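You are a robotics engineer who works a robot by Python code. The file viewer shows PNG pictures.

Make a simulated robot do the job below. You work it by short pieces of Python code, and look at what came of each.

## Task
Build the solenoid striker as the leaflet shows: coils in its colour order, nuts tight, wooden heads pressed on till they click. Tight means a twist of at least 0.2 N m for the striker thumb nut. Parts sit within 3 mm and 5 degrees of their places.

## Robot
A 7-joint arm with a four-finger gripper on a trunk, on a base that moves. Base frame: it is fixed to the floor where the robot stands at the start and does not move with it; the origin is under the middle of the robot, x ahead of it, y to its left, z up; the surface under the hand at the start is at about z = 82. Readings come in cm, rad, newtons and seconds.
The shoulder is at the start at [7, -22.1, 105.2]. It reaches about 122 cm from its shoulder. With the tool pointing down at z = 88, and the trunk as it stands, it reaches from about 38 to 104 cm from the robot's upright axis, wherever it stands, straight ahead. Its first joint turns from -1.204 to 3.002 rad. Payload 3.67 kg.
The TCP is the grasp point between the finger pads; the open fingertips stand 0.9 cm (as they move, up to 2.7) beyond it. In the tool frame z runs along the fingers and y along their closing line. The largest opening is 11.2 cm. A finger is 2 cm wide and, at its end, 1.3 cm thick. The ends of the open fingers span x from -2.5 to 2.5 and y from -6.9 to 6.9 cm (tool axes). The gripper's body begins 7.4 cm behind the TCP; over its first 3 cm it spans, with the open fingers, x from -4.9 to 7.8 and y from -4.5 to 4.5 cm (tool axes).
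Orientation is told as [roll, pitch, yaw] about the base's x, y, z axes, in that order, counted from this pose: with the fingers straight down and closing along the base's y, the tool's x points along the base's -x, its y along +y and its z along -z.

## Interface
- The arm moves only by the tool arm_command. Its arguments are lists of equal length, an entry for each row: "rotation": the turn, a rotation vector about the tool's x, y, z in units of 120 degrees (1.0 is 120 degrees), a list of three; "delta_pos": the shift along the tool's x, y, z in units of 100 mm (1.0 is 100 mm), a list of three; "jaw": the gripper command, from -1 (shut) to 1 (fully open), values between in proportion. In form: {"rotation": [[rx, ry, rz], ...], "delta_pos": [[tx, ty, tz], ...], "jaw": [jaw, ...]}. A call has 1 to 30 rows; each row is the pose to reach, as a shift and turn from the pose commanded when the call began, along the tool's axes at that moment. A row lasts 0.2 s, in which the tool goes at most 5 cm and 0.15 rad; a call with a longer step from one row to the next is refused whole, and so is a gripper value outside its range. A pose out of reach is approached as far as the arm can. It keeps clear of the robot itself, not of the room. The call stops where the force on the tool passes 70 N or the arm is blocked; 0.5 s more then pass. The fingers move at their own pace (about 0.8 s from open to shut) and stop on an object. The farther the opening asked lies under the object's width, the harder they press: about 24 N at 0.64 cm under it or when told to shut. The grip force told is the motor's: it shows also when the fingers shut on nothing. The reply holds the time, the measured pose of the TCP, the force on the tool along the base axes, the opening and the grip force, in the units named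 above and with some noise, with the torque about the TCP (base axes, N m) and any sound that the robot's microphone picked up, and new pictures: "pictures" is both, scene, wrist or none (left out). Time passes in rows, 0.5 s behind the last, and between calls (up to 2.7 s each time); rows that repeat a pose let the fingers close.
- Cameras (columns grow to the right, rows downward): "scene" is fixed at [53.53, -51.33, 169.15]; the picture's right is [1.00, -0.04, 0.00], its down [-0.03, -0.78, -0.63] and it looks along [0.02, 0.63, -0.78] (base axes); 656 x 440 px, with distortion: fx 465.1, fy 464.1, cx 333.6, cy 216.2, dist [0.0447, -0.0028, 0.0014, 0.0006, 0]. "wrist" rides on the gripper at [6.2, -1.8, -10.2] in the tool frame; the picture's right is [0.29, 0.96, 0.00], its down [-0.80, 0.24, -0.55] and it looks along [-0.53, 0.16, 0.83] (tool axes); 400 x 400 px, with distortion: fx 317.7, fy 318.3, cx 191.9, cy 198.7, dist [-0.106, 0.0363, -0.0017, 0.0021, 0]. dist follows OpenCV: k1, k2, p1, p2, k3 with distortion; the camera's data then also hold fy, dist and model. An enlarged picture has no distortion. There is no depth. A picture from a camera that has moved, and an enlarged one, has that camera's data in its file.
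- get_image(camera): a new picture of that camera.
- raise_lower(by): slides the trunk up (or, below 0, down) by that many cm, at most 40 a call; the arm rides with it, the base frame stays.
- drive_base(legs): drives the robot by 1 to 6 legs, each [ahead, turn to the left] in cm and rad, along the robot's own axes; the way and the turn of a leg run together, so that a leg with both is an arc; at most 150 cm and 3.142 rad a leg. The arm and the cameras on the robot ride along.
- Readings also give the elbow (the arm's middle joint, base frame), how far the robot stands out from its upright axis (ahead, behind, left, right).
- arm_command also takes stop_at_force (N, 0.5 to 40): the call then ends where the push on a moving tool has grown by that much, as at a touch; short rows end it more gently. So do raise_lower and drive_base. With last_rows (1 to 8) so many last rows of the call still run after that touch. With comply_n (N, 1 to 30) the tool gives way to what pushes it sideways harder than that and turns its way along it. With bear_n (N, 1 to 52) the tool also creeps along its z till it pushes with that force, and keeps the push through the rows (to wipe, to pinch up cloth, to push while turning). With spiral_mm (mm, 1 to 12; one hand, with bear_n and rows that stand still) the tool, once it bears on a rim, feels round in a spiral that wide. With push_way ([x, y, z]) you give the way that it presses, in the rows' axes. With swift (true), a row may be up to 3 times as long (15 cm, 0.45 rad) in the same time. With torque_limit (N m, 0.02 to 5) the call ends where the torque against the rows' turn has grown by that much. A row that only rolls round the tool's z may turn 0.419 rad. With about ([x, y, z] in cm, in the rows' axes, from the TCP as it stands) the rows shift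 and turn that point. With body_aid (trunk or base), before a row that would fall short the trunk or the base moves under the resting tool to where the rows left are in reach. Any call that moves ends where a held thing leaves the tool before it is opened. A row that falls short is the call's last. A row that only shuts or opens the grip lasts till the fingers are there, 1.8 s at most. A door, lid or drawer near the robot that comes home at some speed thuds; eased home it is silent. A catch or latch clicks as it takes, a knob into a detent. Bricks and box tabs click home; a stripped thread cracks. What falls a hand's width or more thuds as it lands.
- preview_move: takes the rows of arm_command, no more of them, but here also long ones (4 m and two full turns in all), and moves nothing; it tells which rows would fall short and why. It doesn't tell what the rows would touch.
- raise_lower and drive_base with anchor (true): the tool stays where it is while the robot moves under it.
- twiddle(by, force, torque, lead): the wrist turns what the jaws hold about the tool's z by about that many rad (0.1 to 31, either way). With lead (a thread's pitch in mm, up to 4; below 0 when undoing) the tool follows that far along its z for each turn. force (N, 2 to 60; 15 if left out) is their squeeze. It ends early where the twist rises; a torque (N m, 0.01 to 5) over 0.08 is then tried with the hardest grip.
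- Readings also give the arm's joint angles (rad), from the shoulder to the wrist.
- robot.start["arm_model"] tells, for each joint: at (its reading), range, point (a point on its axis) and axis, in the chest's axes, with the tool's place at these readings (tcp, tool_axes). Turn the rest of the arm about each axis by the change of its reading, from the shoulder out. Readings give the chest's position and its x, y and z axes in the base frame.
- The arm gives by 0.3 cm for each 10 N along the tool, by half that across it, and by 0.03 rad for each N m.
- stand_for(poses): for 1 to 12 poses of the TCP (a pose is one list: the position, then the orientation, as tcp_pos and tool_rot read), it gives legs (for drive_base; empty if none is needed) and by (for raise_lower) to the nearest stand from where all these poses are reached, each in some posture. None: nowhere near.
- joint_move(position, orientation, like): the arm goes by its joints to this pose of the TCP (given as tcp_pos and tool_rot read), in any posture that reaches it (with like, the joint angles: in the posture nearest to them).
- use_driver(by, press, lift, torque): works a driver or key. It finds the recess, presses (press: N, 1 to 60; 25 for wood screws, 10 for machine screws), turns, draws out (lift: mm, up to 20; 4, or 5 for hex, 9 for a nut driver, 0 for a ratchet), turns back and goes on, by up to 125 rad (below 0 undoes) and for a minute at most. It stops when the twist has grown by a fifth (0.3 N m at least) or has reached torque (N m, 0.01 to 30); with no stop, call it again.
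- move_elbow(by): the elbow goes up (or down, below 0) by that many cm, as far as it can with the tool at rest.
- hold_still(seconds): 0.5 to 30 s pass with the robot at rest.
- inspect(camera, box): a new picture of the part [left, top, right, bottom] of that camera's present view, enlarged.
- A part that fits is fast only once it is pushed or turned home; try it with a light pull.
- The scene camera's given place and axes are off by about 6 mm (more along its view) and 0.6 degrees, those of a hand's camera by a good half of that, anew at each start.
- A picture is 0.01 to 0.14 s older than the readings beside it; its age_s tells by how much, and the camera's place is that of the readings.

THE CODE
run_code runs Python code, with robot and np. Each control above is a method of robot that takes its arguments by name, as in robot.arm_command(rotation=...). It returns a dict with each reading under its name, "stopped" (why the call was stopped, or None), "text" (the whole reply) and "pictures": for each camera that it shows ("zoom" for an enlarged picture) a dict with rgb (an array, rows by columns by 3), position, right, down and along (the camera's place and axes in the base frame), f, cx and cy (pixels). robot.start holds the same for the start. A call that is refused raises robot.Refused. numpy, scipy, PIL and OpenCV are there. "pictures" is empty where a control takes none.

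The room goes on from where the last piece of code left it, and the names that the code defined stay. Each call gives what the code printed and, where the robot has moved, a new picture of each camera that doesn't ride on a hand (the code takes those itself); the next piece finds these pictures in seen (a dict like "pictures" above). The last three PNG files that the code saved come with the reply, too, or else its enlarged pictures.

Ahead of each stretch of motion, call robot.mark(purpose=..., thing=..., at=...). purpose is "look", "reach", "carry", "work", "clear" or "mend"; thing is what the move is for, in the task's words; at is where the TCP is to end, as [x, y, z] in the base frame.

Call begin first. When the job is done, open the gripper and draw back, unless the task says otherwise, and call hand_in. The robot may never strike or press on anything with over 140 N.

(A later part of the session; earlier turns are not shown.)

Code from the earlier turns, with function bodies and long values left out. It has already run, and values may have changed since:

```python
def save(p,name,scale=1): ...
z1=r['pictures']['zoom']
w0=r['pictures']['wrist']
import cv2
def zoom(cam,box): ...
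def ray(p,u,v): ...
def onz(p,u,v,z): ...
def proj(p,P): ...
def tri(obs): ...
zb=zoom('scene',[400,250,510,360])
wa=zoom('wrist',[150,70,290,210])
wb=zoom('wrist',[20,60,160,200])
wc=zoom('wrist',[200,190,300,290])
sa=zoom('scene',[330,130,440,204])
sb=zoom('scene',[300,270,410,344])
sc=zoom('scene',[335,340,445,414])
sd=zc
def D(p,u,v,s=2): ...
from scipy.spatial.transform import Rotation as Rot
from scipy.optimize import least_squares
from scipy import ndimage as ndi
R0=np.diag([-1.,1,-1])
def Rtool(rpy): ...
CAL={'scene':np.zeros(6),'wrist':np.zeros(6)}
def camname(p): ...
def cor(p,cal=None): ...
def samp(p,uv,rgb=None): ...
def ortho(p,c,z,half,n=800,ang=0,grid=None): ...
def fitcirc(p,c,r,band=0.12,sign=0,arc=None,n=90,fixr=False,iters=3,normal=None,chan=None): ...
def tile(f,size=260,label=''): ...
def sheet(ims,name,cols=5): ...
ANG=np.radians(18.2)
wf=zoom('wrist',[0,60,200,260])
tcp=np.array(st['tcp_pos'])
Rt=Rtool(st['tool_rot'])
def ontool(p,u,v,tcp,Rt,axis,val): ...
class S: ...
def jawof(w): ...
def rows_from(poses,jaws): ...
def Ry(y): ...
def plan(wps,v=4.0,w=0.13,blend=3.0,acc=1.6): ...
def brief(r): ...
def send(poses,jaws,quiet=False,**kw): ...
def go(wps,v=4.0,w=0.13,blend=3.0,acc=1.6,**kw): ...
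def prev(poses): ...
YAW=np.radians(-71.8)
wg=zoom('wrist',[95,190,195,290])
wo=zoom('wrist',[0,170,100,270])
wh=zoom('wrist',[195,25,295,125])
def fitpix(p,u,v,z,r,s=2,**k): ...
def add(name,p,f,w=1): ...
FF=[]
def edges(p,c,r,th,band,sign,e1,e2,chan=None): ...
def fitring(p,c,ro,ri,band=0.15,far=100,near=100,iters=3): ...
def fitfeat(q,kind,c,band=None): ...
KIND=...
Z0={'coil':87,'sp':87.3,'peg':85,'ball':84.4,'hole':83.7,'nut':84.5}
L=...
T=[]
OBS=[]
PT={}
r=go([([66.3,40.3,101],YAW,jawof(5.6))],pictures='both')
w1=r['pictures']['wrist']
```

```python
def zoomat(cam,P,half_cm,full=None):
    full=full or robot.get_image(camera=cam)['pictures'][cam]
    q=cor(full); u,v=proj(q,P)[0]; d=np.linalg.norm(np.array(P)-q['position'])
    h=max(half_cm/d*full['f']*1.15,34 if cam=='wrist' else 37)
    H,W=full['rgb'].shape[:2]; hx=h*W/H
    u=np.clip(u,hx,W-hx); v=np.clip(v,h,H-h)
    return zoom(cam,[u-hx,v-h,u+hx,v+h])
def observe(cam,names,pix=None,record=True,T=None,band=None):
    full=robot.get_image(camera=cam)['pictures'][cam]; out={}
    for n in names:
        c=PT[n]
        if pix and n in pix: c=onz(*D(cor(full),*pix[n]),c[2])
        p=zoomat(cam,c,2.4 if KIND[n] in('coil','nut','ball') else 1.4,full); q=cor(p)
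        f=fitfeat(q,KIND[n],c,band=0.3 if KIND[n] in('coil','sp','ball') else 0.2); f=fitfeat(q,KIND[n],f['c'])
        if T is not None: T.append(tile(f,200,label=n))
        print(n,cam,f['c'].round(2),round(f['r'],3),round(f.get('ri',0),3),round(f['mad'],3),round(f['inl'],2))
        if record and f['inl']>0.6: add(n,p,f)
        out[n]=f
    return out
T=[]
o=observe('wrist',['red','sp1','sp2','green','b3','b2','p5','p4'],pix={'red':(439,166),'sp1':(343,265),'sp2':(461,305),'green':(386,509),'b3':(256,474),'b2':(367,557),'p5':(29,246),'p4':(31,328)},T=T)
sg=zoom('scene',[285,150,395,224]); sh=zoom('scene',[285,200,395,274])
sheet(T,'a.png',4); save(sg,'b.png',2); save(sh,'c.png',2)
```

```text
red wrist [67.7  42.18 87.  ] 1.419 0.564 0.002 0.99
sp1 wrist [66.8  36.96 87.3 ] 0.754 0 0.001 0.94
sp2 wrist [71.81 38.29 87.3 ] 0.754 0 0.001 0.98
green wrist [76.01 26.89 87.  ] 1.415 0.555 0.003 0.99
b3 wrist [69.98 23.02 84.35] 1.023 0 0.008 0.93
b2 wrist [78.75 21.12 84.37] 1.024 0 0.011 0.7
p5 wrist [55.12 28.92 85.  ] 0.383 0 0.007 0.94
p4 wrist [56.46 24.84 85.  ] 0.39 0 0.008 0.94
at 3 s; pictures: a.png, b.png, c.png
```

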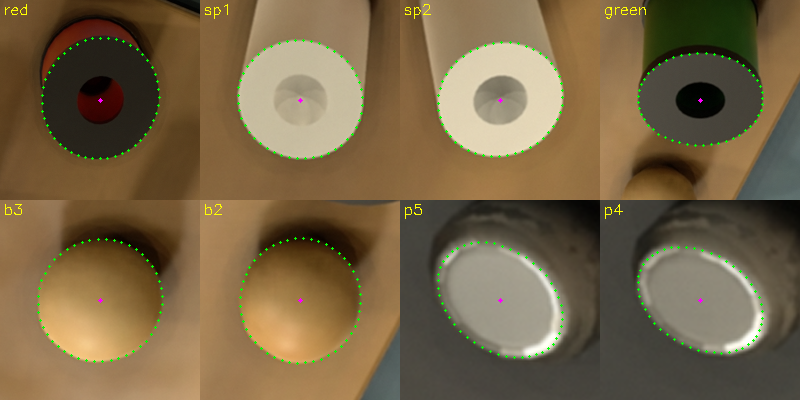

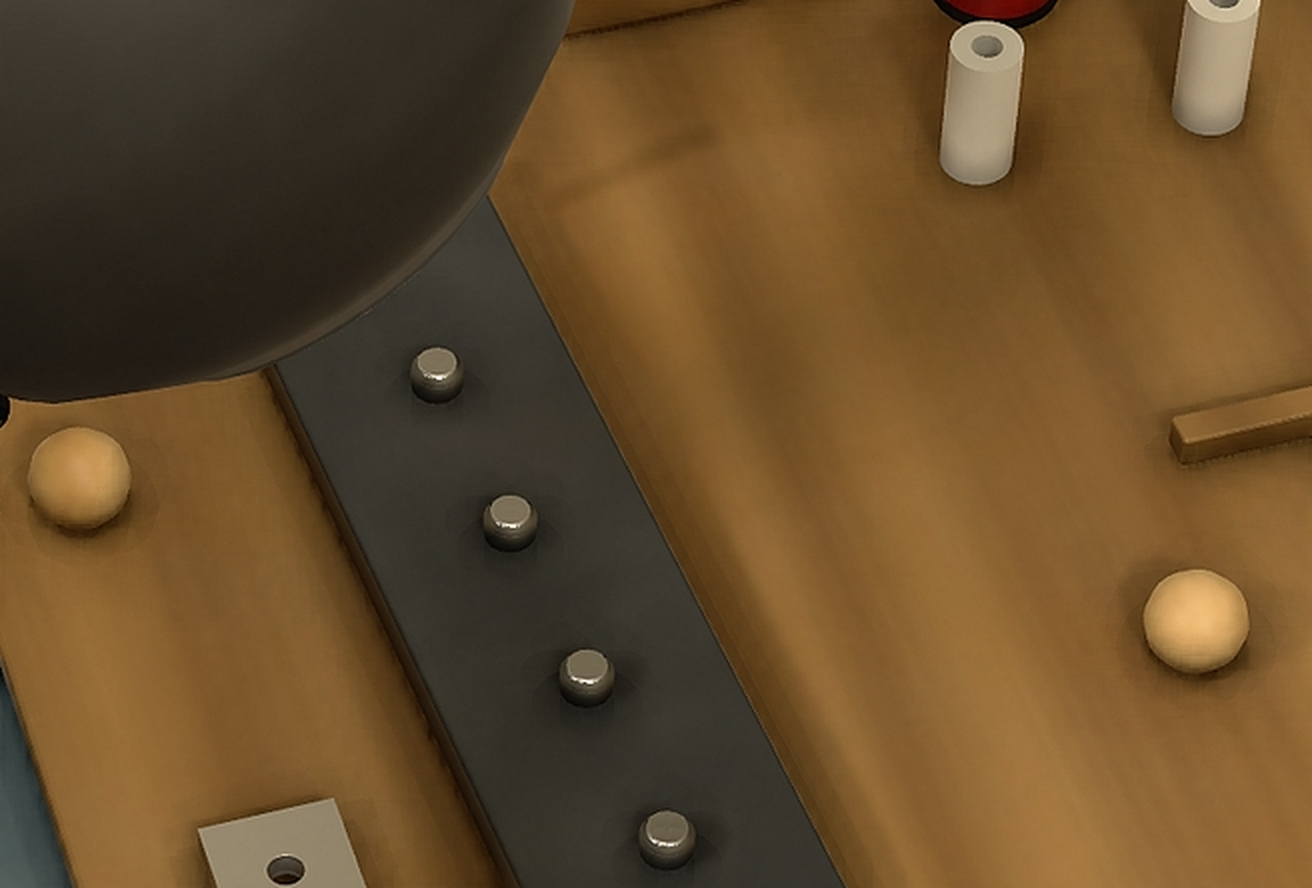

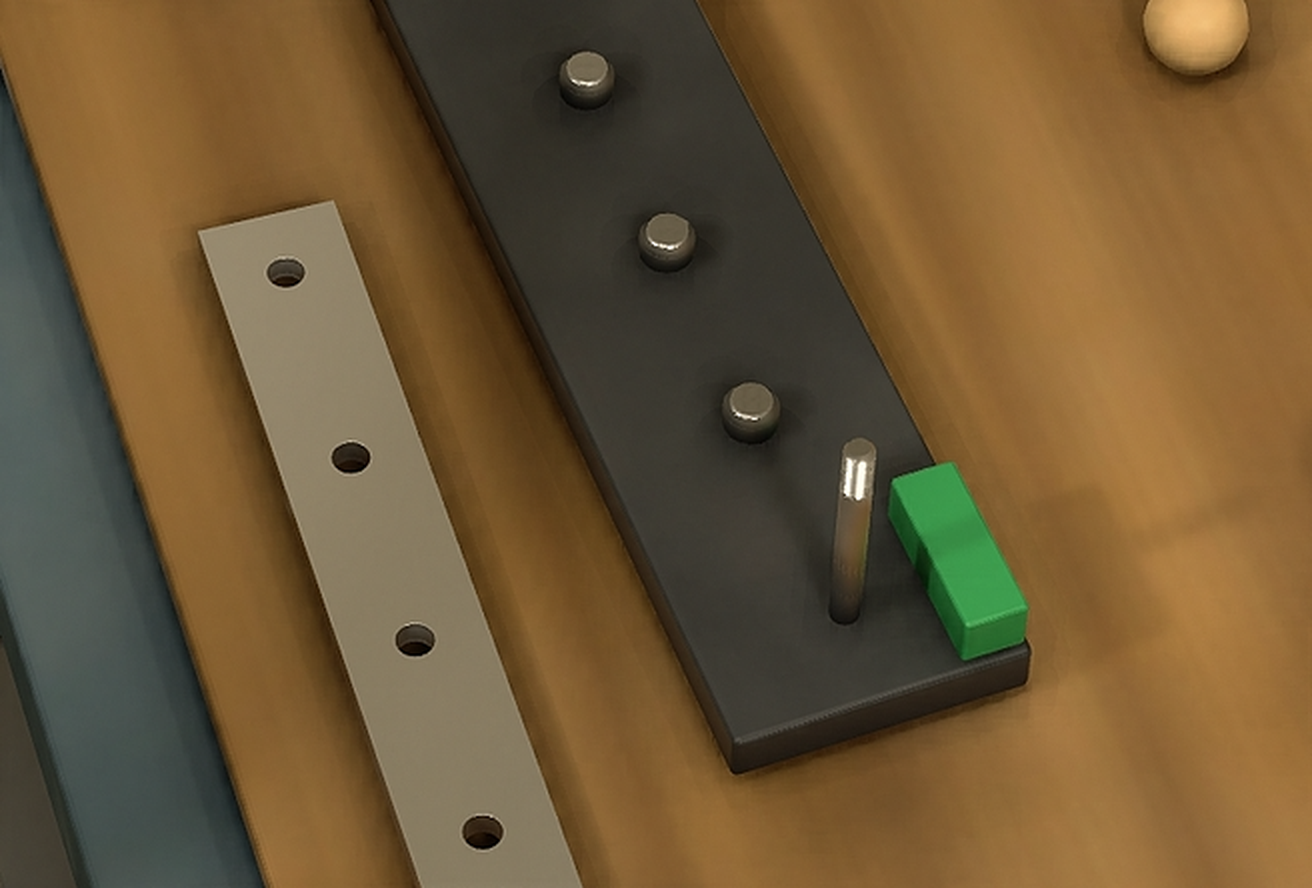

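```python
T=[]
for n,p,u,v in [('p5',sg,436,362),('p4',sg,510,510),('p3',sg,586,665),('p2',sh,667,230),('p1',sh,751,399),('b4',sg,79,478),('b3',sg,1196,621),('h6',sh,286,272),('h5',sh,351,457),('h4',sh,415,639),('h3',sh,482,832)]:
    q=cor(p); c=onz(*D(q,u,v),Z0[KIND[n]])
    if KIND[n]=='peg':
        d=c-q['position']; a=np.degrees(np.arctan2(d[1],d[0])); f=fitcirc(q,c,0.39,band=0.07,sign=-1,arc=(a-105,a+105),fixr=True)
    else: f=fitfeat(q,KIND[n],c)
    T.append(tile(f,200,label=n)); add(n,p,f); PT.setdefault(n,f['c']); print(n,f['c'].round(2),round(f['r'],3),round(f['inl'],2))
sheet(T,'a.png',6)
EXTRA=[]
def bundle(verbose=True,posesig=0.02,rotsig=0.0008):
    names=sorted({o[0] for o in OBS}); idx={n:i for i,n in enumerate(names)}
    kind=lambda n:KIND[n.split('@')[0]]
    grp=lambda n:kind(n)+('@' if '@' in n else '')
    grps=sorted({grp(n) for n in names}); kinds=sorted({kind(n) for n in names})
    key=lambda p:tuple(np.round(p['position'],1))
    views=sorted({key(o[1]) for o in OBS if camname(o[1])=='wrist'})
    nP=3*len(names)
    x0=np.concatenate([CAL['scene'],CAL['wrist']]+[PT[n] for n in names]+[[np.mean([PT[n][2] for n in names if grp(n)==g]) for g in grps],[{'coil':1.45,'sp':.77,'peg':.4,'ball':1.03,'hole':.35,'nut':1.25}.get(k,.3) for k in kinds],np.zeros(6*len(views))])
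    def unpack(x):
        i=12+nP; j=i+len(grps); k=j+len(kinds)
        return {'scene':x[:6],'wrist':x[6:12]},x[12:i].reshape(-1,3),x[i:j],x[j:k],x[k:].reshape(-1,6)
    def f(x,det=False):
        cal,P,Z,RR,V=unpack(x); res=[];D_=[];cache={}
        for n,p,u,v,w,ar in OBS:
            cn=camname(p); k=(cn,key(p))
            if k not in cache:
                c2=cal if cn=='scene' else {'wrist':cal['wrist']+V[views.index(key(p))]}
                cache[k]=cor(p,c2)
            q0=cache[k]; d=P[idx[n]]-q0['position']; dist=np.linalg.norm(d); zz=d@q0['along']
            e=np.array([d@q0['right']/zz-(u-p['cx'])/p['f'],d@q0['down']/zz-(v-p['cy'])/p['f']])*zz
            sig=(0.012+dist*0.0002)/w
            res+=list(e/sig); D_.append((n,cn,key(p),e.round(3),round(ar*dist,3)))
            if kind(n) in('coil','ball'): res.append((ar*dist-RR[kinds.index(kind(n))])/(0.012 if cn=='wrist' else 0.04))
        for n in names: res.append((P[idx[n],2]-Z[grps.index(grp(n))])/0.02)
        res+=list((RR-x0[12+nP+len(grps):][:len(kinds)])/1.0)
        res+=list(cal['scene']/[.6,.6,1,.0105,.0105,.0105])+list(cal['wrist']/[.35,.35,.5,.006,.006,.006])
        res+=list((V/([posesig]*3+[rotsig]*3)).ravel())
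        for g in EXTRA: res+=list(g(cal))
        return D_ if det else np.array(res)
    s=least_squares(f,x0,loss='soft_l1',f_scale=2,x_scale='jac'); cal,P,Z,RR,V=unpack(s.x)
    cov=np.linalg.pinv(s.jac.T@s.jac); sd_=np.sqrt(np.diag(cov))
    CAL.update(cal)
    for n in names: PT[n]=P[idx[n]].copy()
    print('cost',round(s.cost,1),len(s.fun)); print('scene',cal['scene'].round(4),sd_[:6].round(4)); print('wrist',cal['wrist'].round(4),sd_[6:12].round(4))
    print(dict(zip(grps,Z.round(2))),dict(zip(kinds,RR.round(3))))
    if verbose:
        for n in names: print(n,PT[n].round(2),sd_[12+3*idx[n]:15+3*idx[n]].round(2))
        print(V.round(4))
    for d in f(s.x,True):
        if np.abs(d[3]).max()>0.05: print('  big',d)
bundle()
```

```text
p5 [53.42 28.56 85.  ] 0.39 0.93
p4 [54.83 24.36 85.  ] 0.39 0.92
p3 [56.24 20.16 85.  ] 0.39 0.89
p2 [57.65 15.98 85.  ] 0.39 0.78
p1 [59.05 11.8  85.  ] 0.39 0.87
b4 [46.   26.08 84.41] 1.049 0.84
b3 [68.58 21.37 84.4 ] 1.048 0.97
h6 [50.19 16.19 83.7 ] 0.366 0.96
h5 [51.42 11.64 83.7 ] 0.366 1.0
h4 [52.57  7.39 83.7 ] 0.365 1.0
h3 [53.72  3.14 83.7 ] 0.366 0.99
cost 4.6 177
scene [ 0.0418  0.0371  0.2981 -0.0013  0.0158 -0.0096] [0.385  0.3222 0.5738 0.0023 0.0033 0.004 ]
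wrist [ 0.3267  0.0794  0.0166  0.001  -0.0018 -0.0045] [0.1412 0.2519 0.3401 0.002  0.003  0.004 ]
{'ball': np.float64(83.28), 'coil': np.float64(85.69), 'hole': np.float64(82.98), 'nut': np.float64(118.45), 'peg': np.float64(84.5), 'sp': np.float64(85.8)} {'ball': np.float64(1.065), 'coil': np.float64(1.487), 'hole': np.float64(0.35), 'nut': np.float64(1.25), 'peg': np.float64(0.4), 'sp': np.float64(0.77)}
b1 [76.53  3.1  83.28] [0.11 0.11 0.43]
b2 [79.69 20.25 83.28] [0.08 0.07 0.43]
b3 [70.56 22.19 83.28] [0.05 0.05 0.43]
b4 [47.76 26.64 83.28] [0.12 0.11 0.43]
b5 [45.93 31.67 83.28] [0.14 0.13 0.43]
blue [76.32 -9.01 85.69] [0.16 0.16 0.42]
green [77.01 26.01 85.69] [0.08 0.07 0.42]
h0 [58.99 -9.67 82.98] [0.15 0.17 0.42]
h1 [57.77 -5.13 82.98] [0.14 0.15 0.42]
h2 [56.62 -0.88 82.98] [0.13 0.13 0.42]
h3 [55.48  3.36 82.98] [0.12 0.12 0.42]
h4 [54.33  7.62 82.98] [0.11 0.11 0.42]
h5 [53.2  11.88 82.98] [0.1  0.09 0.42]
h6 [51.98 16.41 82.98] [0.1  0.09 0.42]
nutA [ 70.25 -17.29 118.45] [0.22 0.25 0.09]
nutB [ 58.86 -33.7  118.45] [0.26 0.27 0.1 ]
orange [73.93  8.32 85.69] [0.08 0.08 0.42]
p1 [60.8  11.94 84.5 ] [0.07 0.07 0.42]
p2 [59.41 16.11 84.5 ] [0.07 0.06 0.42]
p3 [58.01 20.27 84.51] [0.07 0.07 0.42]
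p4 [56.6  24.44 84.51] [0.08 0.08 0.42]
p5 [55.21 28.61 84.51] [0.1  0.09 0.42]
red [68.2  42.09 85.69] [0.11 0.13 0.43]
sp1 [67.31 36.5  85.8 ] [0.09 0.11 0.42]
sp2 [72.62 37.94 85.8 ] [0.1  0.12 0.43]
yellow [ 80.31 -14.64  85.69] [0.19 0.19 0.42]
[[ 0.0007 -0.0002 -0.0008  0.0001 -0.0001  0.0002]
 [ 0.0003  0.0004  0.0008 -0.0001  0.0001 -0.0002]]
at 3 s; pictures: a.png
```

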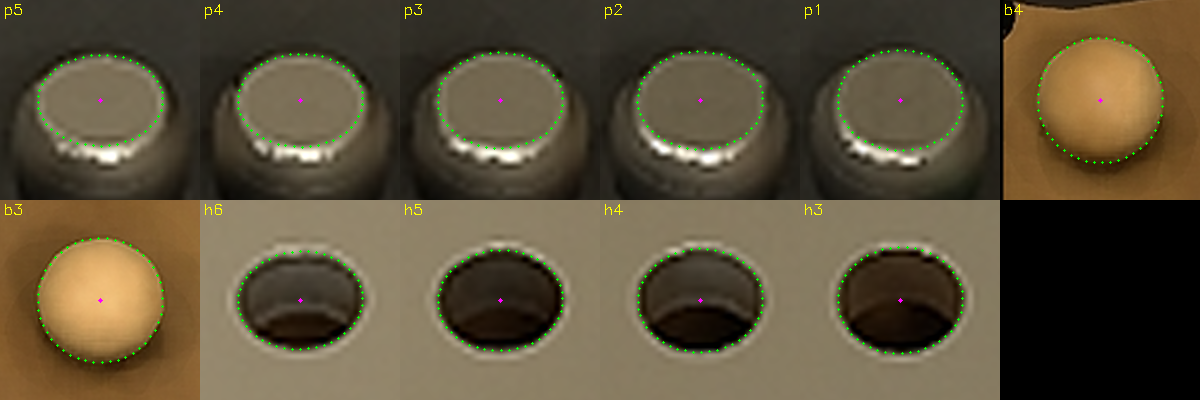

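```python
OBS=[o for o in OBS if not o[0].startswith('nut')]
PT['nutA']=onz(*D(cor(sd),1249,606),83.3); PT['nutB']=onz(*D(cor(sc),392,524),83.3)
fl=zoom('wrist',[70,65,170,165]); fr=zoom('wrist',[210,110,320,220])
POSE1=(np.array(S.last['tcp_pos']),Rtool(S.last['tool_rot']))
save(fl,'a.png',2); save(fr,'b.png',2)
A_=np.array([np.cos(ANG),np.sin(ANG),0]);L_=np.array([-np.sin(ANG),np.cos(ANG),0])
d=PT['p5']-PT['p1']; print('base angle',np.degrees(np.arctan2(d[1],d[0]))-90,np.linalg.norm(d)/4)
def al(P): d=np.array(P)-PT['p1']; return np.round([d@A_,d@L_,P[2]],2)
q=cor(sh)
def vert(q,uvb,uvt,zb):
    B=onz(*D(q,*uvb),zb); zs=np.linspace(zb,zb+8,801); uv=proj(q,[[B[0],B[1],z] for z in zs]); t=np.array(D(q,*uvt)[1:]); k=np.linalg.norm(uv-t,axis=1).argmin(); return B,zs[k],np.linalg.norm(uv[k]-t)
print('base corner',vert(q,(735,774),(735,740),82.2))
print('stud',vert(q,(844,613),(860,450),83.4))
print('terminal',vert(q,(964,659),(966,626),83.4))
for uv in [(891,481),(953,462),(1027,606),(966,626)]: print(al(onz(*D(q,*uv),84.6)))
for uv in [(735,740),(1030,645)]: print(al(onz(*D(q,*uv),83.4)))
print('stud',al(onz(*D(q,844,613),83.4)))
```

```text
base angle 18.552603881952933 4.396047249703459
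base corner (array([60.21407128,  4.98958846, 82.2       ]), np.float64(83.33), np.float64(1.24063392838537))
stud (array([62.36149235,  7.72323501, 83.4       ]), np.float64(88.54), np.float64(0.10434679246717528))
terminal (array([64.5227645 ,  6.63027104, 83.4       ]), np.float64(84.47), np.float64(1.1004242098249197))
[ 1.75 -2.75 84.6 ]
[ 3.02 -2.73 84.6 ]
[ 3.03 -6.23 84.6 ]
[ 1.79 -6.26 84.6 ]
[-2.79 -6.44 83.4 ]
[ 3.16 -6.33 83.4 ]
stud [ 0.16 -4.49 83.4 ]
at 3 s; pictures: a.png, b.png
```

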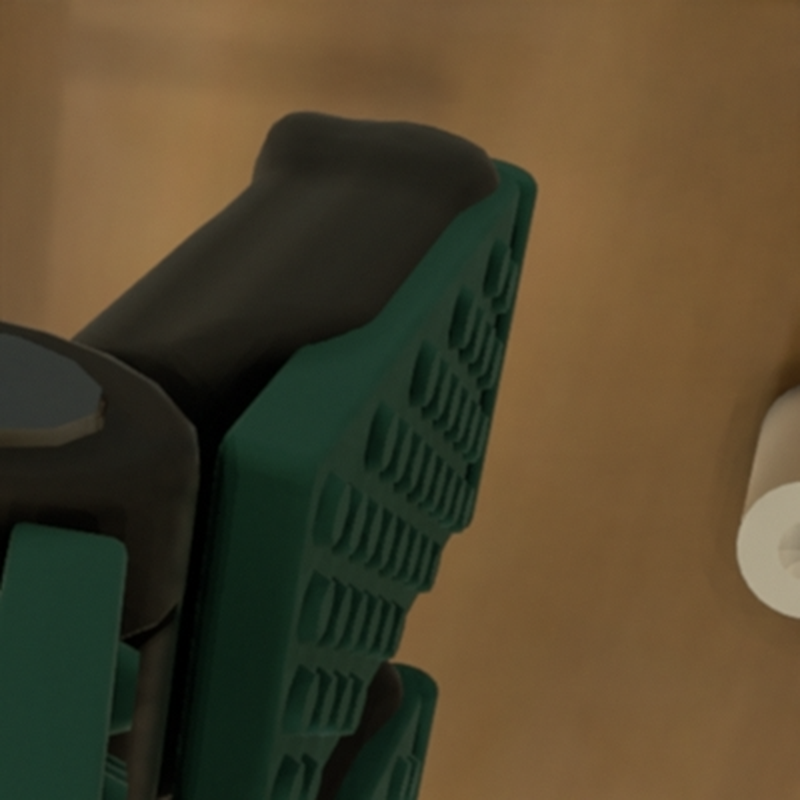

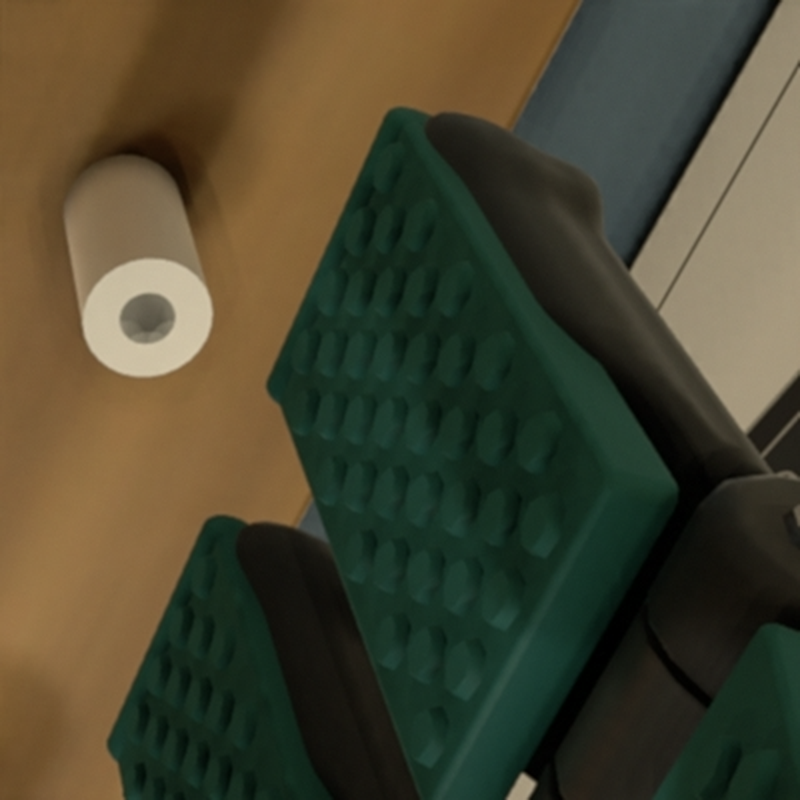

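```python
def tipfit(L,tcp,Rt,w):
    # unknown: y0 (centre offset), z tip ; prints corners
    def f(x):
        Q=np.array([ontool(*D(cor(p),u,v),tcp,Rt,1,x[0]+s*w/2) for p,u,v,s,xx in L]); return np.concatenate([Q[:,2]-x[1],Q[:,0]-x[2]-np.array([l[4] for l in L])])
    s=least_squares(f,[0,2,0]); print('y0,ztip,x0',s.x.round(3),s.fun.round(2))
tipfit([(fl,537,178,-1,2.45),(fl,470,529,-1,.5),(fl,438,683,-1,-.5),(fr,388,111,1,2.45),(fr,266,389,1,.5),(fr,207,518,1,-.5),(fr,107,746,1,-2.45)],*POSE1,5.6)
tipfit([(wf,223,70,-1,2.45),(wf,215,274,-1,.5),(wf,209,360,-1,-.5),(wf,204,517,-1,-2.45),(w0,672,319,1,2.45),(w0,626,391,1,.5),(w0,603,431,1,-.5),(w0,563,491,1,-2.45)],tcp,Rt,11.2)
ANG=np.radians(18.55); A_=np.array([np.cos(ANG),np.sin(ANG),0]);L_=np.array([-np.sin(ANG),np.cos(ANG),0]); YAW=ANG-np.pi/2
q=cor(sa)
print('red',al(PT['red']),'sp',al(PT['sp1']),al(PT['sp2']))
print('handle',vert(q,(303,218),(309,103),82.2)); print(al(onz(*D(q,303,218),82.2)), al(onz(*D(q,292,72),85.7)))
print('coil',vert(q,(459.5,217),(469.5,114.5),82.3))
for n in ['green','orange','yellow','blue','b1','b2','b3','b4','b5','nutA','nutB','h0','h3','h6']: print(n,al(PT[n]))
q=cor(z1)
for uv in [(165,213),(301,428)]: print('leaflet',al(onz(q,*uv,81.6)))
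```

```text
y0,ztip,x0 [ 0.021  2.71  -0.035] [-0.11  0.08  0.01  0.04 -0.01  0.02 -0.03  0.05 -0.06 -0.02  0.    0.02
 -0.    0.  ]
y0,ztip,x0 [0.078 1.174 0.045] [-0.04  0.01 -0.04  0.04 -0.08  0.02 -0.02  0.1   0.04 -0.03  0.03 -0.06
  0.01  0.09 -0.01 -0.06]
red [16.6  26.24 85.69] sp [13.98 21.22 85.8 ] [19.48 20.9  85.8 ]
handle (array([64.70583275, 42.54601574, 82.2       ]), np.float64(85.65), np.float64(1.2229535006200851))
[13.44 27.78 82.2 ] [13.4  28.83 85.7 ]
coil (array([68.26487167, 42.4038553 , 82.3       ]), np.float64(85.38), np.float64(0.27617019795021))
green [19.84  8.18 85.69]
orange [11.29 -7.6  85.69]
yellow [ 10.04 -31.4   85.69]
blue [  8.05 -24.8   85.69]
b1 [ 12.09 -13.38  83.28]
b2 [20.55  1.88 83.28]
b3 [12.51  6.61 83.28]
b4 [-7.69 18.09 83.28]
b5 [-7.83 23.44 83.28]
nutA [ 18.18 -12.    83.3 ]
nutB [ -9.   -32.28  83.3 ]
h0 [ -8.6  -19.91  82.98]
h3 [-7.78 -6.44 82.98]
h6 [-6.95  7.05 82.98]
leaflet [27.82 45.15 81.6 ]
leaflet [26.3   2.86 81.6 ]
at 3 s; pictures: none, as the robot has not moved
```

```python
TIP_OPEN=[(wf,223,70,-1,2.45),(wf,215,274,-1,.5),(wf,209,360,-1,-.5),(wf,204,517,-1,-2.45),(w0,672,319,1,2.45),(w0,626,391,1,.5),(w0,603,431,1,-.5),(w0,563,491,1,-2.45)]
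TIP_56=[(fl,537,178,-1,2.45),(fl,470,529,-1,.5),(fl,438,683,-1,-.5),(fr,388,111,1,2.45),(fr,266,389,1,.5),(fr,207,518,1,-.5),(fr,107,746,1,-2.45)]
POSE0=(tcp.copy(),Rt.copy())
CAMT=np.array([6.22,-1.79,-10.23])
MT=Rt.T@np.stack([w0['right'],w0['down'],w0['along']],1)
def campose(p):
    """tool pose that belongs to a raw wrist picture"""
    M=np.stack([p['right'],p['down'],p['along']],1); R=Rot.from_matrix(M@MT.T).as_matrix(); return np.array(p['position'])-R@CAMT,R
print(campose(w1)[0],POSE1[0],Rot.from_matrix(campose(w1)[1]@R0).as_euler('xyz'))
def tipres(cal):
    out=[]
    for L,w,zt in ((TIP_OPEN,11.3,0.9),(TIP_56,5.7,None)):
        Q=np.array([ontool(*D(cor(p,cal),u,v),*campose(p),1,s*w/2) for p,u,v,s,xx in L])
        out+=list((Q[:,0]-np.array([l[4] for l in L]))/0.08)+list((Q[:,2]-(zt or Q[:,2].mean()))/0.12)
    return out
EXTRA[:]=[tipres]
bundle(False)
print({n:PT[n].round(2).tolist() for n in ['red','p1','p5']})
YR=YAW+np.radians(38)
r=go([([PT['red'][0],PT['red'][1],91.5],YR,jawof(4.3))],pictures='both')
save(r['pictures']['wrist'],'a.png',2)
T=[];o=observe('wrist',['red','sp1'],T=T); sheet(T,'b.png',2)
```

```text
[ 66.28044772  40.41883721 101.0834592 ] [ 66.32  40.49 100.98] [ 0.0020381   0.00649944 -1.25347368]
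cost 12.7 200
scene [ 0.1418 -0.0747 -0.0349 -0.0008  0.0147 -0.0121] [0.2912 0.248  0.2196 0.0022 0.0025 0.0019]
wrist [ 0.2135  0.2246 -0.3293  0.0011  0.0004 -0.0064] [0.0233 0.0404 0.0388 0.0019 0.0014 0.0018]
{'ball': np.float64(83.62), 'coil': np.float64(86.03), 'hole': np.float64(83.31), 'peg': np.float64(84.84), 'sp': np.float64(86.14)} {'ball': np.float64(1.065), 'coil': np.float64(1.488), 'hole': np.float64(0.35), 'peg': np.float64(0.4), 'sp': np.float64(0.77)}
{'red': [68.1, 42.1, 86.03], 'p1': [60.79, 11.9, 84.84], 'p5': [55.15, 28.57, 84.84]}
t 5.5 tcp [68.09, 42.17, 91.49] [0.0, 0.001, -0.583] F [0.2, 0.1, 0.0] T [0.02, -0.04, -0.02] w 4.32 g 0.0 stop None
red wrist [68.13 41.89 86.03] 1.494 0.506 0.045 0.4
sp1 wrist [67.12 36.75 86.14] 0.867 0 0.041 0.37
at 5 s; pictures: scene, a.png, b.png
```

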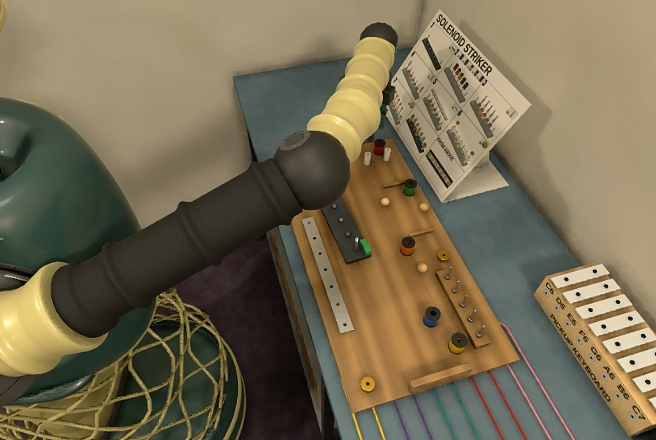

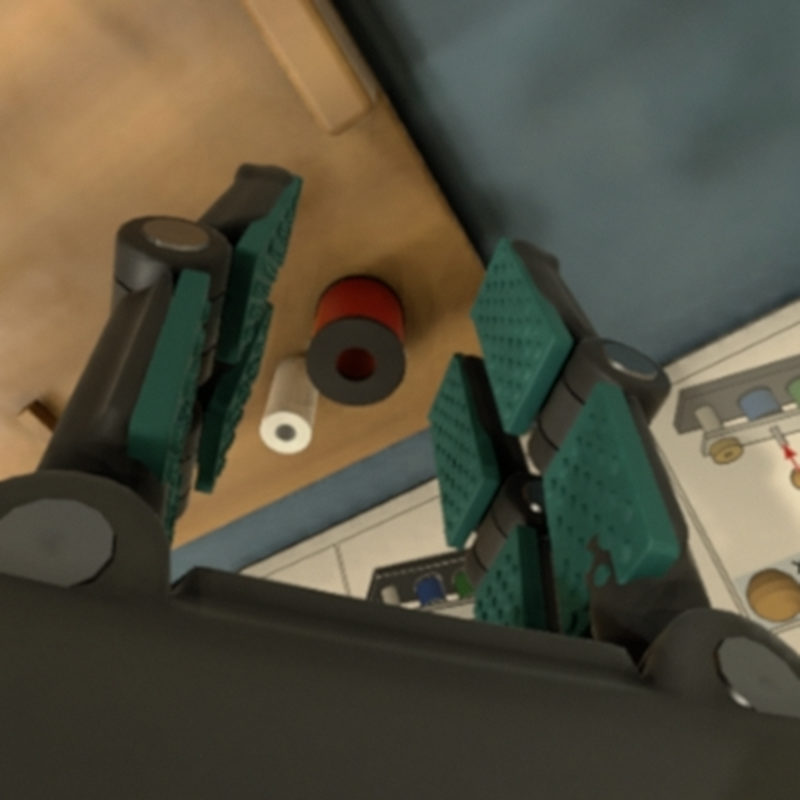

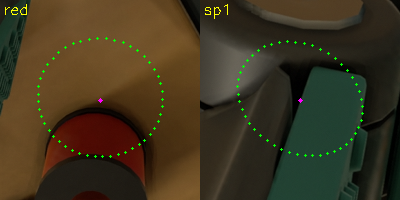

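```python
print(r['text'])
za=zoom('scene',[330,110,440,184]); save(za,'a.png',2)
T=[];o=observe('wrist',['red','sp2'],pix={'red':(356,362),'sp2':(286,432)},record=False,T=T)
o=observe('scene',['sp1','sp2'],record=False,T=T); sheet(T,'b.png',4)
print(PT['red'],PT['sp1'],PT['sp2'])
```

```text
clock: 5.5
tcp_pos: [68.09, 42.17, 91.49]
tool_rot: [0.0, 0.001, -0.583]
ft_force: [0.2, 0.1, 0.0]
torque: [0.02, -0.04, -0.02]
width: 4.32
gripper_force: 0.0
joint angles: [1.916, -0.311, 1.286, 1.098, 2.047, 1.395, -1.243]
elbow: [52.95, -3.05, 120.16]
joints allow a turn about the tool's z of: [2.269, -1.745]
trunk travel left (down, up): [-50.0, 34.0]
robot x, y, heading: [0.03, 0.23, 0.002]
stands out: [73.4, 28.0, 47.3, 30.6]
chest position: [-0.04, -0.01, 105.08]
chest axes: [[1.0, 0.0, -0.0001], [0.0, 1.0, 0.0], [0.0001, 0.0, 1.0]]
red wrist [70.99 40.74 86.03] 1.504 0.597 0.002 0.97
sp2 wrist [72.69 37.85 86.14] 0.805 0 0.001 0.97
sp1 scene [67.22 36.49 86.14] 0.803 0 0.004 0.94
sp2 scene [72.54 37.96 86.14] 0.801 0 0.004 0.96
[68.10326749 42.10144543 86.0345498 ] [67.22740535 36.50166741 86.14373648] [72.54331808 37.96011926 86.14463201]
at 5 s; pictures: a.png, b.png
```

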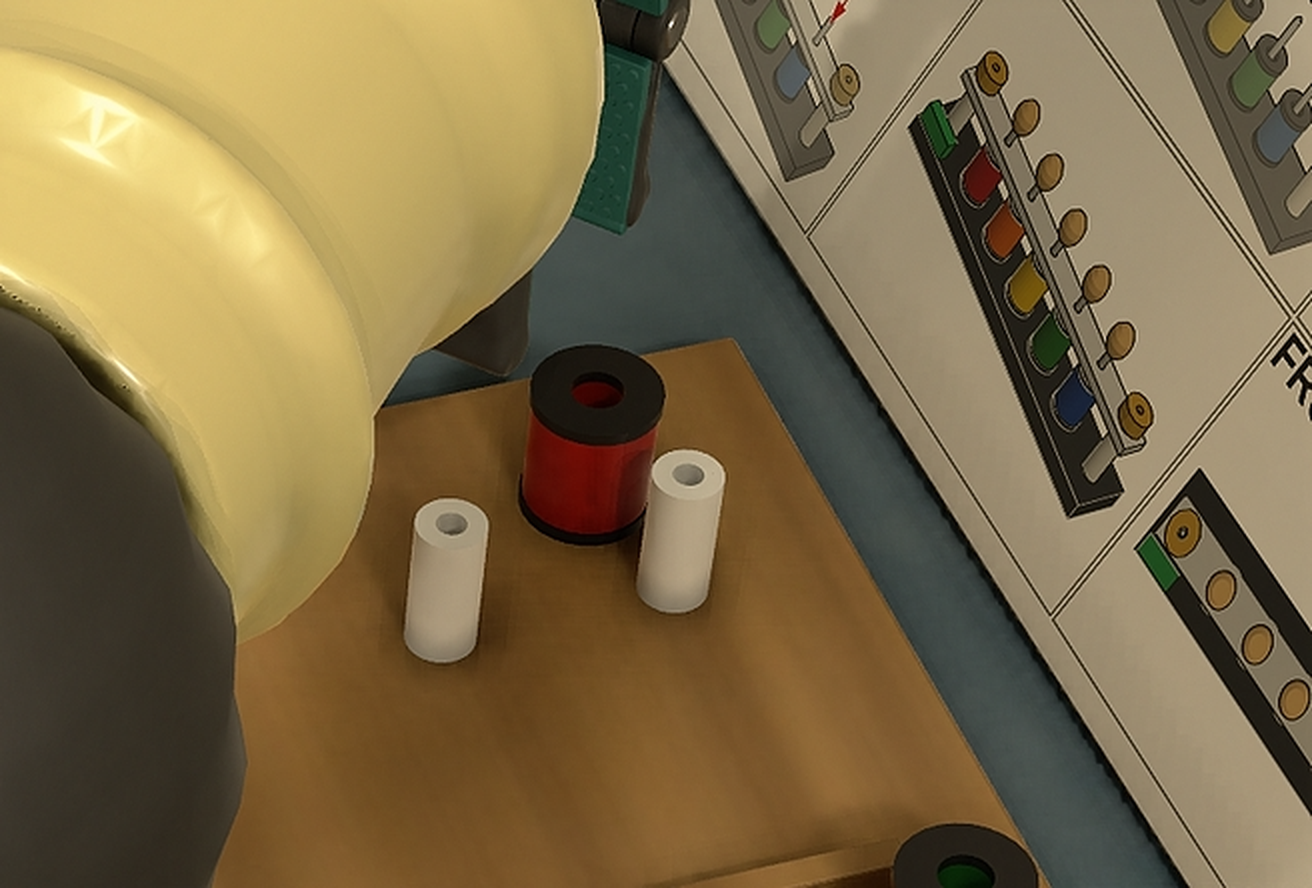

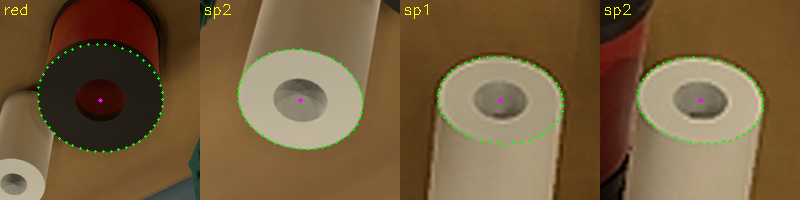

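```python
OBS=[(('red@0',)+o[1:]) if o[0]=='red' else o for o in OBS]; PT['red@0']=PT['red'].copy(); PT['red']=np.array([70.99,40.74,86.03])
T=[];o=observe('wrist',['red','sp2'],pix={'red':(356,362),'sp2':(286,432)},T=T); o=observe('scene',['red'],T=T); sheet(T,'a.png',3)
PAIRS=[(robot.start,w0)]
PAIRS=[(np.array(robot.start['tcp_pos']),robot.start['tool_rot'],w0),(POSE1[0],[0.0,0.005,-1.255],w1),(np.array(r['tcp_pos']),r['tool_rot'],r['pictures']['wrist'])]
for t,ro,p in PAIRS:
    P,R=campose(p); print((R.T@(t-P)).round(3),Rot.from_matrix(R.T@Rtool(ro)).as_rotvec().round(4))
bundle()
def clear(c,yaw,w,obst,th=1.4):
    """least gap between the fingers' footprint and round obstacles (x,y,r)"""
    R=Ry(yaw); out=[]
    for x,y,rr in obst:
        d=R.T@np.array([x-c[0],y-c[1],0]); dx=max(abs(d[0])-2.5,0); ay=abs(d[1]); dy=max(ay-(w/2+th),1.45-ay,0); out.append(np.hypot(dx,dy)-rr)
    return np.round(out,2)
ob=[(*PT['sp1'][:2],.8),(*PT['sp2'][:2],.8),(64.6,42.5,0.1),(64.3,43.5,.1)]
for y in range(-100,0,10): print(y,clear(PT['red'],np.radians(y),4.2,ob))
```

```text
red wrist [70.99 40.74 86.03] 1.503 0.598 0.003 0.96
sp2 wrist [72.69 37.85 86.14] 0.805 0 0.001 0.97
red scene [70.84 40.83 86.03] 1.497 0.586 0.006 0.94
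[-0.    -0.     0.004] [ 0. -0.  0.]
[0.055 0.06  0.104] [ 0.002  -0.0015  0.0015]
[-0.011 -0.022  0.142] [0.0001 0.0013 0.0008]
cost 16.6 215
scene [-2.120e-02 -8.700e-02  1.105e-01 -1.000e-04  1.640e-02 -1.210e-02] [0.2824 0.2404 0.2086 0.0021 0.0024 0.0019]
wrist [ 2.165e-01  1.891e-01 -3.330e-01 -1.500e-03  1.000e-04 -5.400e-03] [0.0241 0.0385 0.0386 0.0016 0.0014 0.0018]
{'ball': np.float64(83.76), 'coil': np.float64(86.17), 'coil@': np.float64(86.18), 'hole': np.float64(83.41), 'peg': np.float64(84.94), 'sp': np.float64(86.28)} {'ball': np.float64(1.063), 'coil': np.float64(1.485), 'hole': np.float64(0.35), 'peg': np.float64(0.4), 'sp': np.float64(0.77)}
b1 [76.51  3.12 83.76] [0.08 0.08 0.09]
b2 [79.65 20.27 83.77] [0.05 0.05 0.09]
b3 [70.53 22.19 83.76] [0.04 0.04 0.09]
b4 [47.75 26.57 83.76] [0.04 0.05 0.09]
b5 [45.91 31.59 83.76] [0.04 0.05 0.09]
blue [76.32 -8.98 86.17] [0.1  0.09 0.09]
green [76.96 26.01 86.17] [0.05 0.05 0.08]
h0 [59.03 -9.66 83.41] [0.09 0.09 0.09]
h1 [57.8  -5.12 83.41] [0.09 0.08 0.09]
h2 [56.65 -0.88 83.41] [0.08 0.08 0.09]
h3 [55.5   3.36 83.41] [0.07 0.08 0.09]
h4 [54.35  7.61 83.41] [0.07 0.07 0.09]
h5 [53.22 11.86 83.41] [0.05 0.05 0.09]
h6 [51.98 16.38 83.41] [0.05 0.05 0.09]
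orange [73.9   8.35 86.16] [0.07 0.06 0.08]
p1 [60.81 11.93 84.94] [0.05 0.05 0.08]
p2 [59.41 16.1  84.94] [0.05 0.05 0.08]
p3 [58.   20.24 84.95] [0.04 0.04 0.08]
p4 [56.59 24.41 84.94] [0.03 0.04 0.08]
p5 [55.2  28.57 84.94] [0.03 0.04 0.07]
red [70.88 40.78 86.17] [0.04 0.03 0.08]
red@0 [68.13 42.06 86.18] [0.04 0.03 0.09]
sp1 [67.25 36.48 86.28] [0.03 0.03 0.08]
sp2 [72.56 37.93 86.29] [0.04 0.03 0.08]
yellow [ 80.31 -14.58  86.17] [0.11 0.1  0.09]
[[ 0.0078  0.0029 -0.0029 -0.0001  0.0002 -0.    ]
 [ 0.0032 -0.0233  0.0017  0.0007  0.0001  0.0001]
 [ 0.0042  0.0275  0.0047 -0.0008  0.0001 -0.0002]]
-100 [ 1.56 -0.78  2.88  3.35]
-90 [ 1.   -0.45  2.68  2.99]
-80 [ 0.58 -0.13  2.3   2.73]
-70 [0.61 0.34 2.11 2.8 ]
-60 [0.99 0.84 2.29 3.15]
-50 [1.24 0.38 2.76 3.71]
-40 [ 1.33 -0.09  3.32  4.19]
-30 [ 1.24 -0.42  3.7   4.49]
-20 [ 0.98 -0.75  3.99  4.65]
-10 [ 0.6  -0.8   3.97  4.35]
at 5 s; pictures: a.png
```

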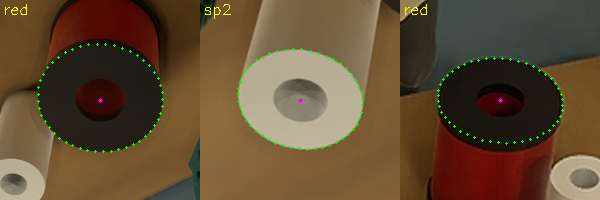

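```python
def wpic(): return robot.get_image(camera='wrist')['pictures']['wrist']
def logpair(r):
    p=wpic(); PAIRS.append((np.array(r['tcp_pos']),r['tool_rot'],p)); P,R=campose(p)
    print(' pose(pic)',P.round(3),Rot.from_matrix(R@R0).as_euler('xyz').round(4),' cmd',S.pos.round(3)); return P,R,p
def grip(w,n=1,**kw):
    return send([(S.pos,S.R)]*n,[jawof(w)]*n,**kw)
c=PT['red']; YR=np.radians(-60)
robot.mark(purpose='reach',thing='red coil',at=[c[0],c[1],86.3])
r=go([([c[0],c[1],90.6],YR),([c[0],c[1],89.4],YR)],v=3,blend=1)
P,R,p=logpair(r)
T=[];o=observe('wrist',['red'],T=T,record=False); sheet(T,'b.png',1); save(p,'a.png',2)
if np.linalg.norm(o['red']['c'][:2]-c[:2])<0.15 and o['red']['inl']>0.7:
    r=go([([c[0],c[1],86.3],)],v=1.5,stop_at_force=5)
    P,R,p=logpair(r); save(p,'c.png',2)
```

```text
t 7.1 tcp [70.77, 40.92, 89.35] [0.002, -0.004, -1.05] F [0.6, 0.2, 0.0] T [-0.02, 0.0, 0.01] w 4.32 g 0.0 stop None
 pose(pic) [70.818 40.923 89.446] [ 2.3000e-03 -4.0000e-04 -1.0482e+00]  cmd [70.881 40.782 89.4  ]
red wrist [70.9  40.84 86.17] 1.493 0.595 0.002 0.99
t 8.7 tcp [70.91, 40.98, 86.21] [0.002, -0.003, -1.048] F [0.1, 0.7, -0.4] T [-0.01, 0.02, 0.01] w 4.32 g 0.2 stop None
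 pose(pic) [70.9   40.903 86.326] [ 0.004  -0.0015 -1.0499]  cmd [70.881 40.782 86.3  ]
at 9 s; pictures: scene, b.png, a.png, c.png
```

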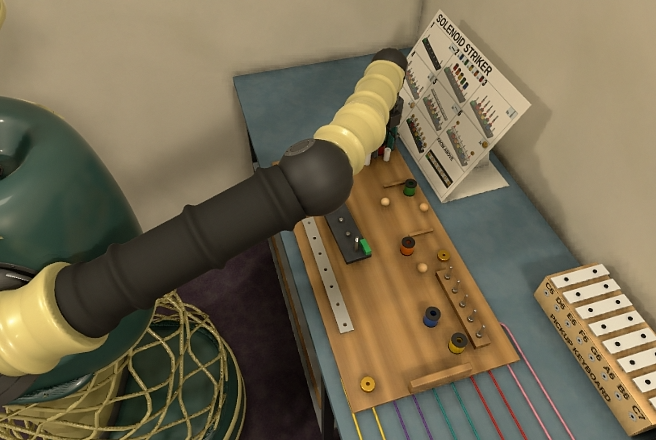

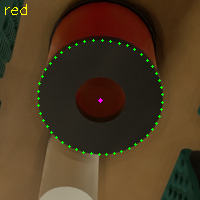

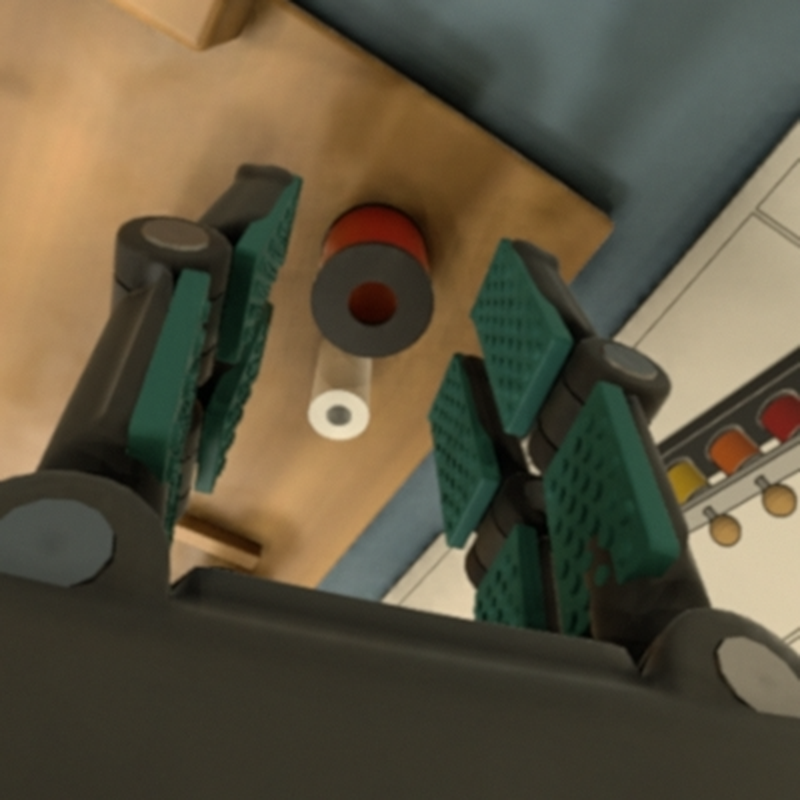

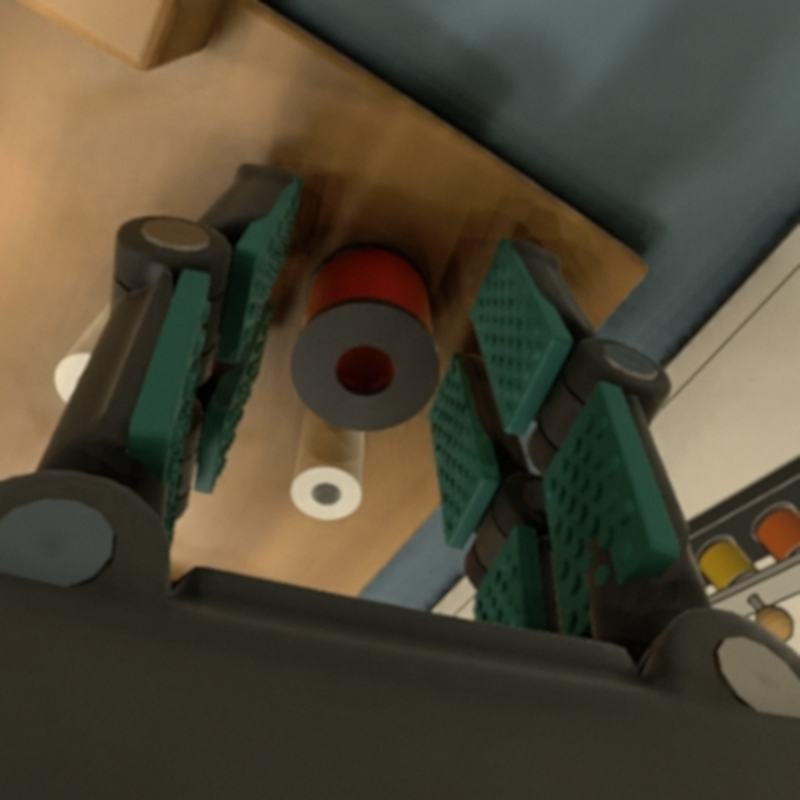

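```python
T=[];o=observe('wrist',['red','sp2'],T=T)
r=grip(2.3); P,R,p=logpair(r)
def toolcam(p):
    """corrected camera expressed in an upright tool frame (x,y as base at yaw 0; origin TCP)"""
    P,R=campose(p); q=cor(p); G=R0@R.T
    q['position']=G@(q['position']-P)
    for k in('right','down','along'): q[k]=G@q[k]
    return q
def held_coil(ztop,T=None):
    p=zoom('wrist',[125,105,245,235]); q=toolcam(p)
    f=fitring(q,[0,0,ztop],1.495,0.59,band=0.3,far=70); f=fitring(q,f['c'],1.495,0.59,band=0.1,far=70)
    g=fitcirc(q,f['c']-[0,0,3.4],1.495,band=0.15,sign=1,arc=(115,205),fixr=True)
    if T is not None: T+= [tile(f,400),tile(g,400)]
    print('held top',f['c'].round(3),round(f['r'],3),round(f['ri'],3),f['inl'],'bottom',g['c'].round(3),g['inl'])
    return f,g
T=[];f,g=held_coil(86.17-P[2],T); sheet(T,'a.png',2); save(p,'b.png',2)
```

```text
red wrist [70.9  40.77 86.17] 1.485 0.587 0.002 0.99
sp2 wrist [72.58 37.92 86.29] 0.795 0 0.001 1.0
t 9.4 tcp [71.07, 40.87, 86.38] [0.002, -0.001, -1.048] F [0.5, 0.2, 1.3] T [0.03, -0.04, 0.04] w 2.59 g 9.0 stop None
 pose(pic) [70.873 40.845 86.322] [ 0.0016 -0.0014 -1.0512]  cmd [70.881 40.782 86.3  ]
held top [-0.022 -0.022 -0.152] 1.489 0.587 0.9801980198019802 bottom [ 0.128  0.023 -3.552] 0.9888888888888889
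at 9 s; pictures: scene, a.png, b.png
```

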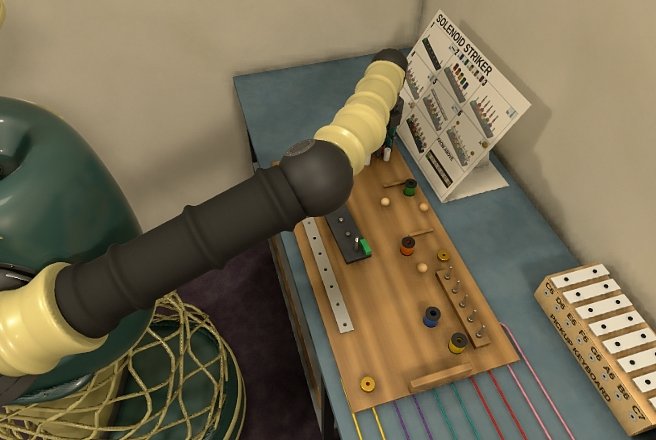

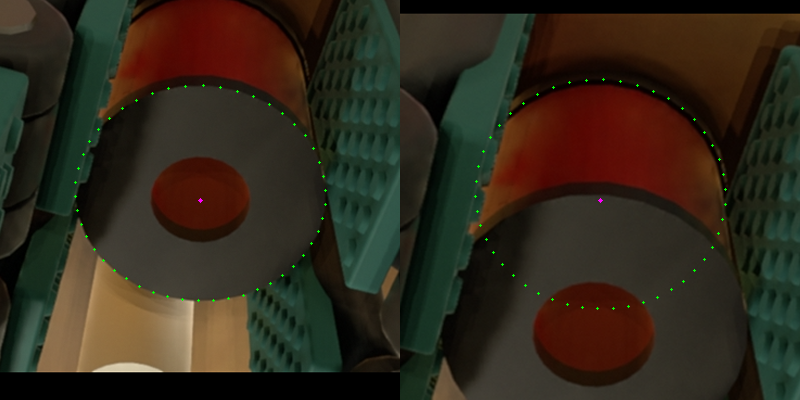

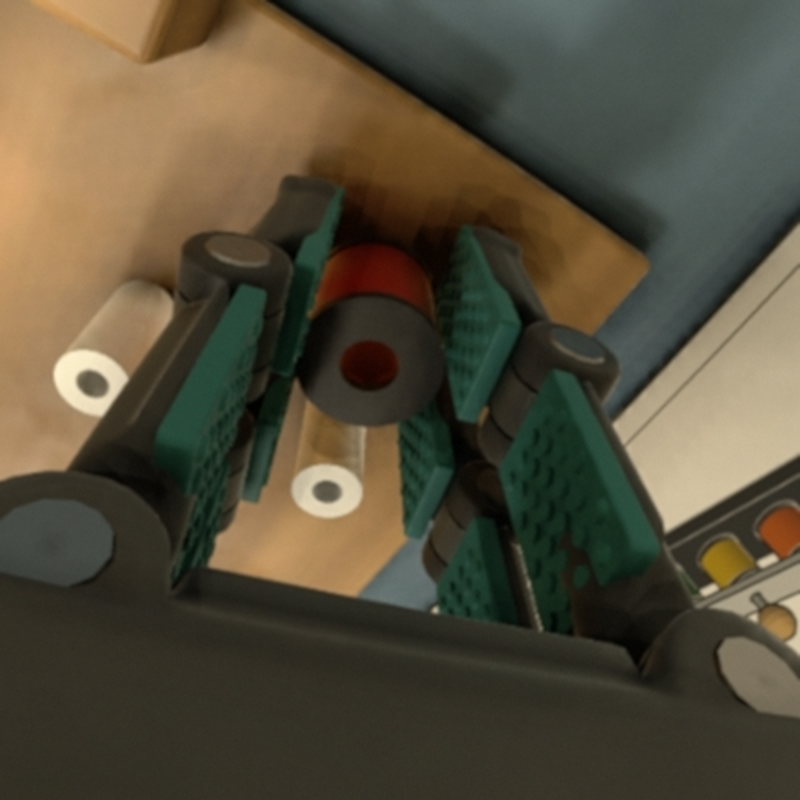

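```python
ZTOP=86.17-P[2]
t=PT['p1']
robot.mark(purpose='carry',thing='red coil',at=[t[0],t[1],87.5])
r=go([([S.pos[0],S.pos[1],95.5],),([t[0],t[1],95.5],YAW)],blend=4)
P,R,p=logpair(r); save(p,'b.png',2)
T=[];f,g=held_coil(ZTOP,T); sheet(T,'a.png',2)
T=[];o=observe('wrist',['p1','p2'],T=T); sheet(T,'c.png',2); print(PT['p1'],PT['p2'])
```

```text
t 12.3 tcp [60.85, 12.03, 95.47] [0.001, 0.001, -1.247] F [0.2, 0.0, -0.4] T [-0.02, 0.03, -0.02] w 2.59 g 8.3 stop None
 pose(pic) [60.74  11.827 95.471] [-7.0000e-04  6.1000e-03 -1.2449e+00]  cmd [60.806 11.934 95.5  ]
held top [-0.023 -0.02  -0.152] 1.489 0.587 0.9702970297029703 bottom [ 0.031 -0.049 -3.552] 0.7222222222222222
p1 wrist [60.63 11.88 84.94] 0.416 0 0.003 0.97
p2 wrist [59.23 16.02 84.94] 0.415 0 0.003 1.0
[60.80556749 11.93398128 84.94322499] [59.40737041 16.0960615  84.94382364]
at 12 s; pictures: scene, b.png, a.png, c.png
```

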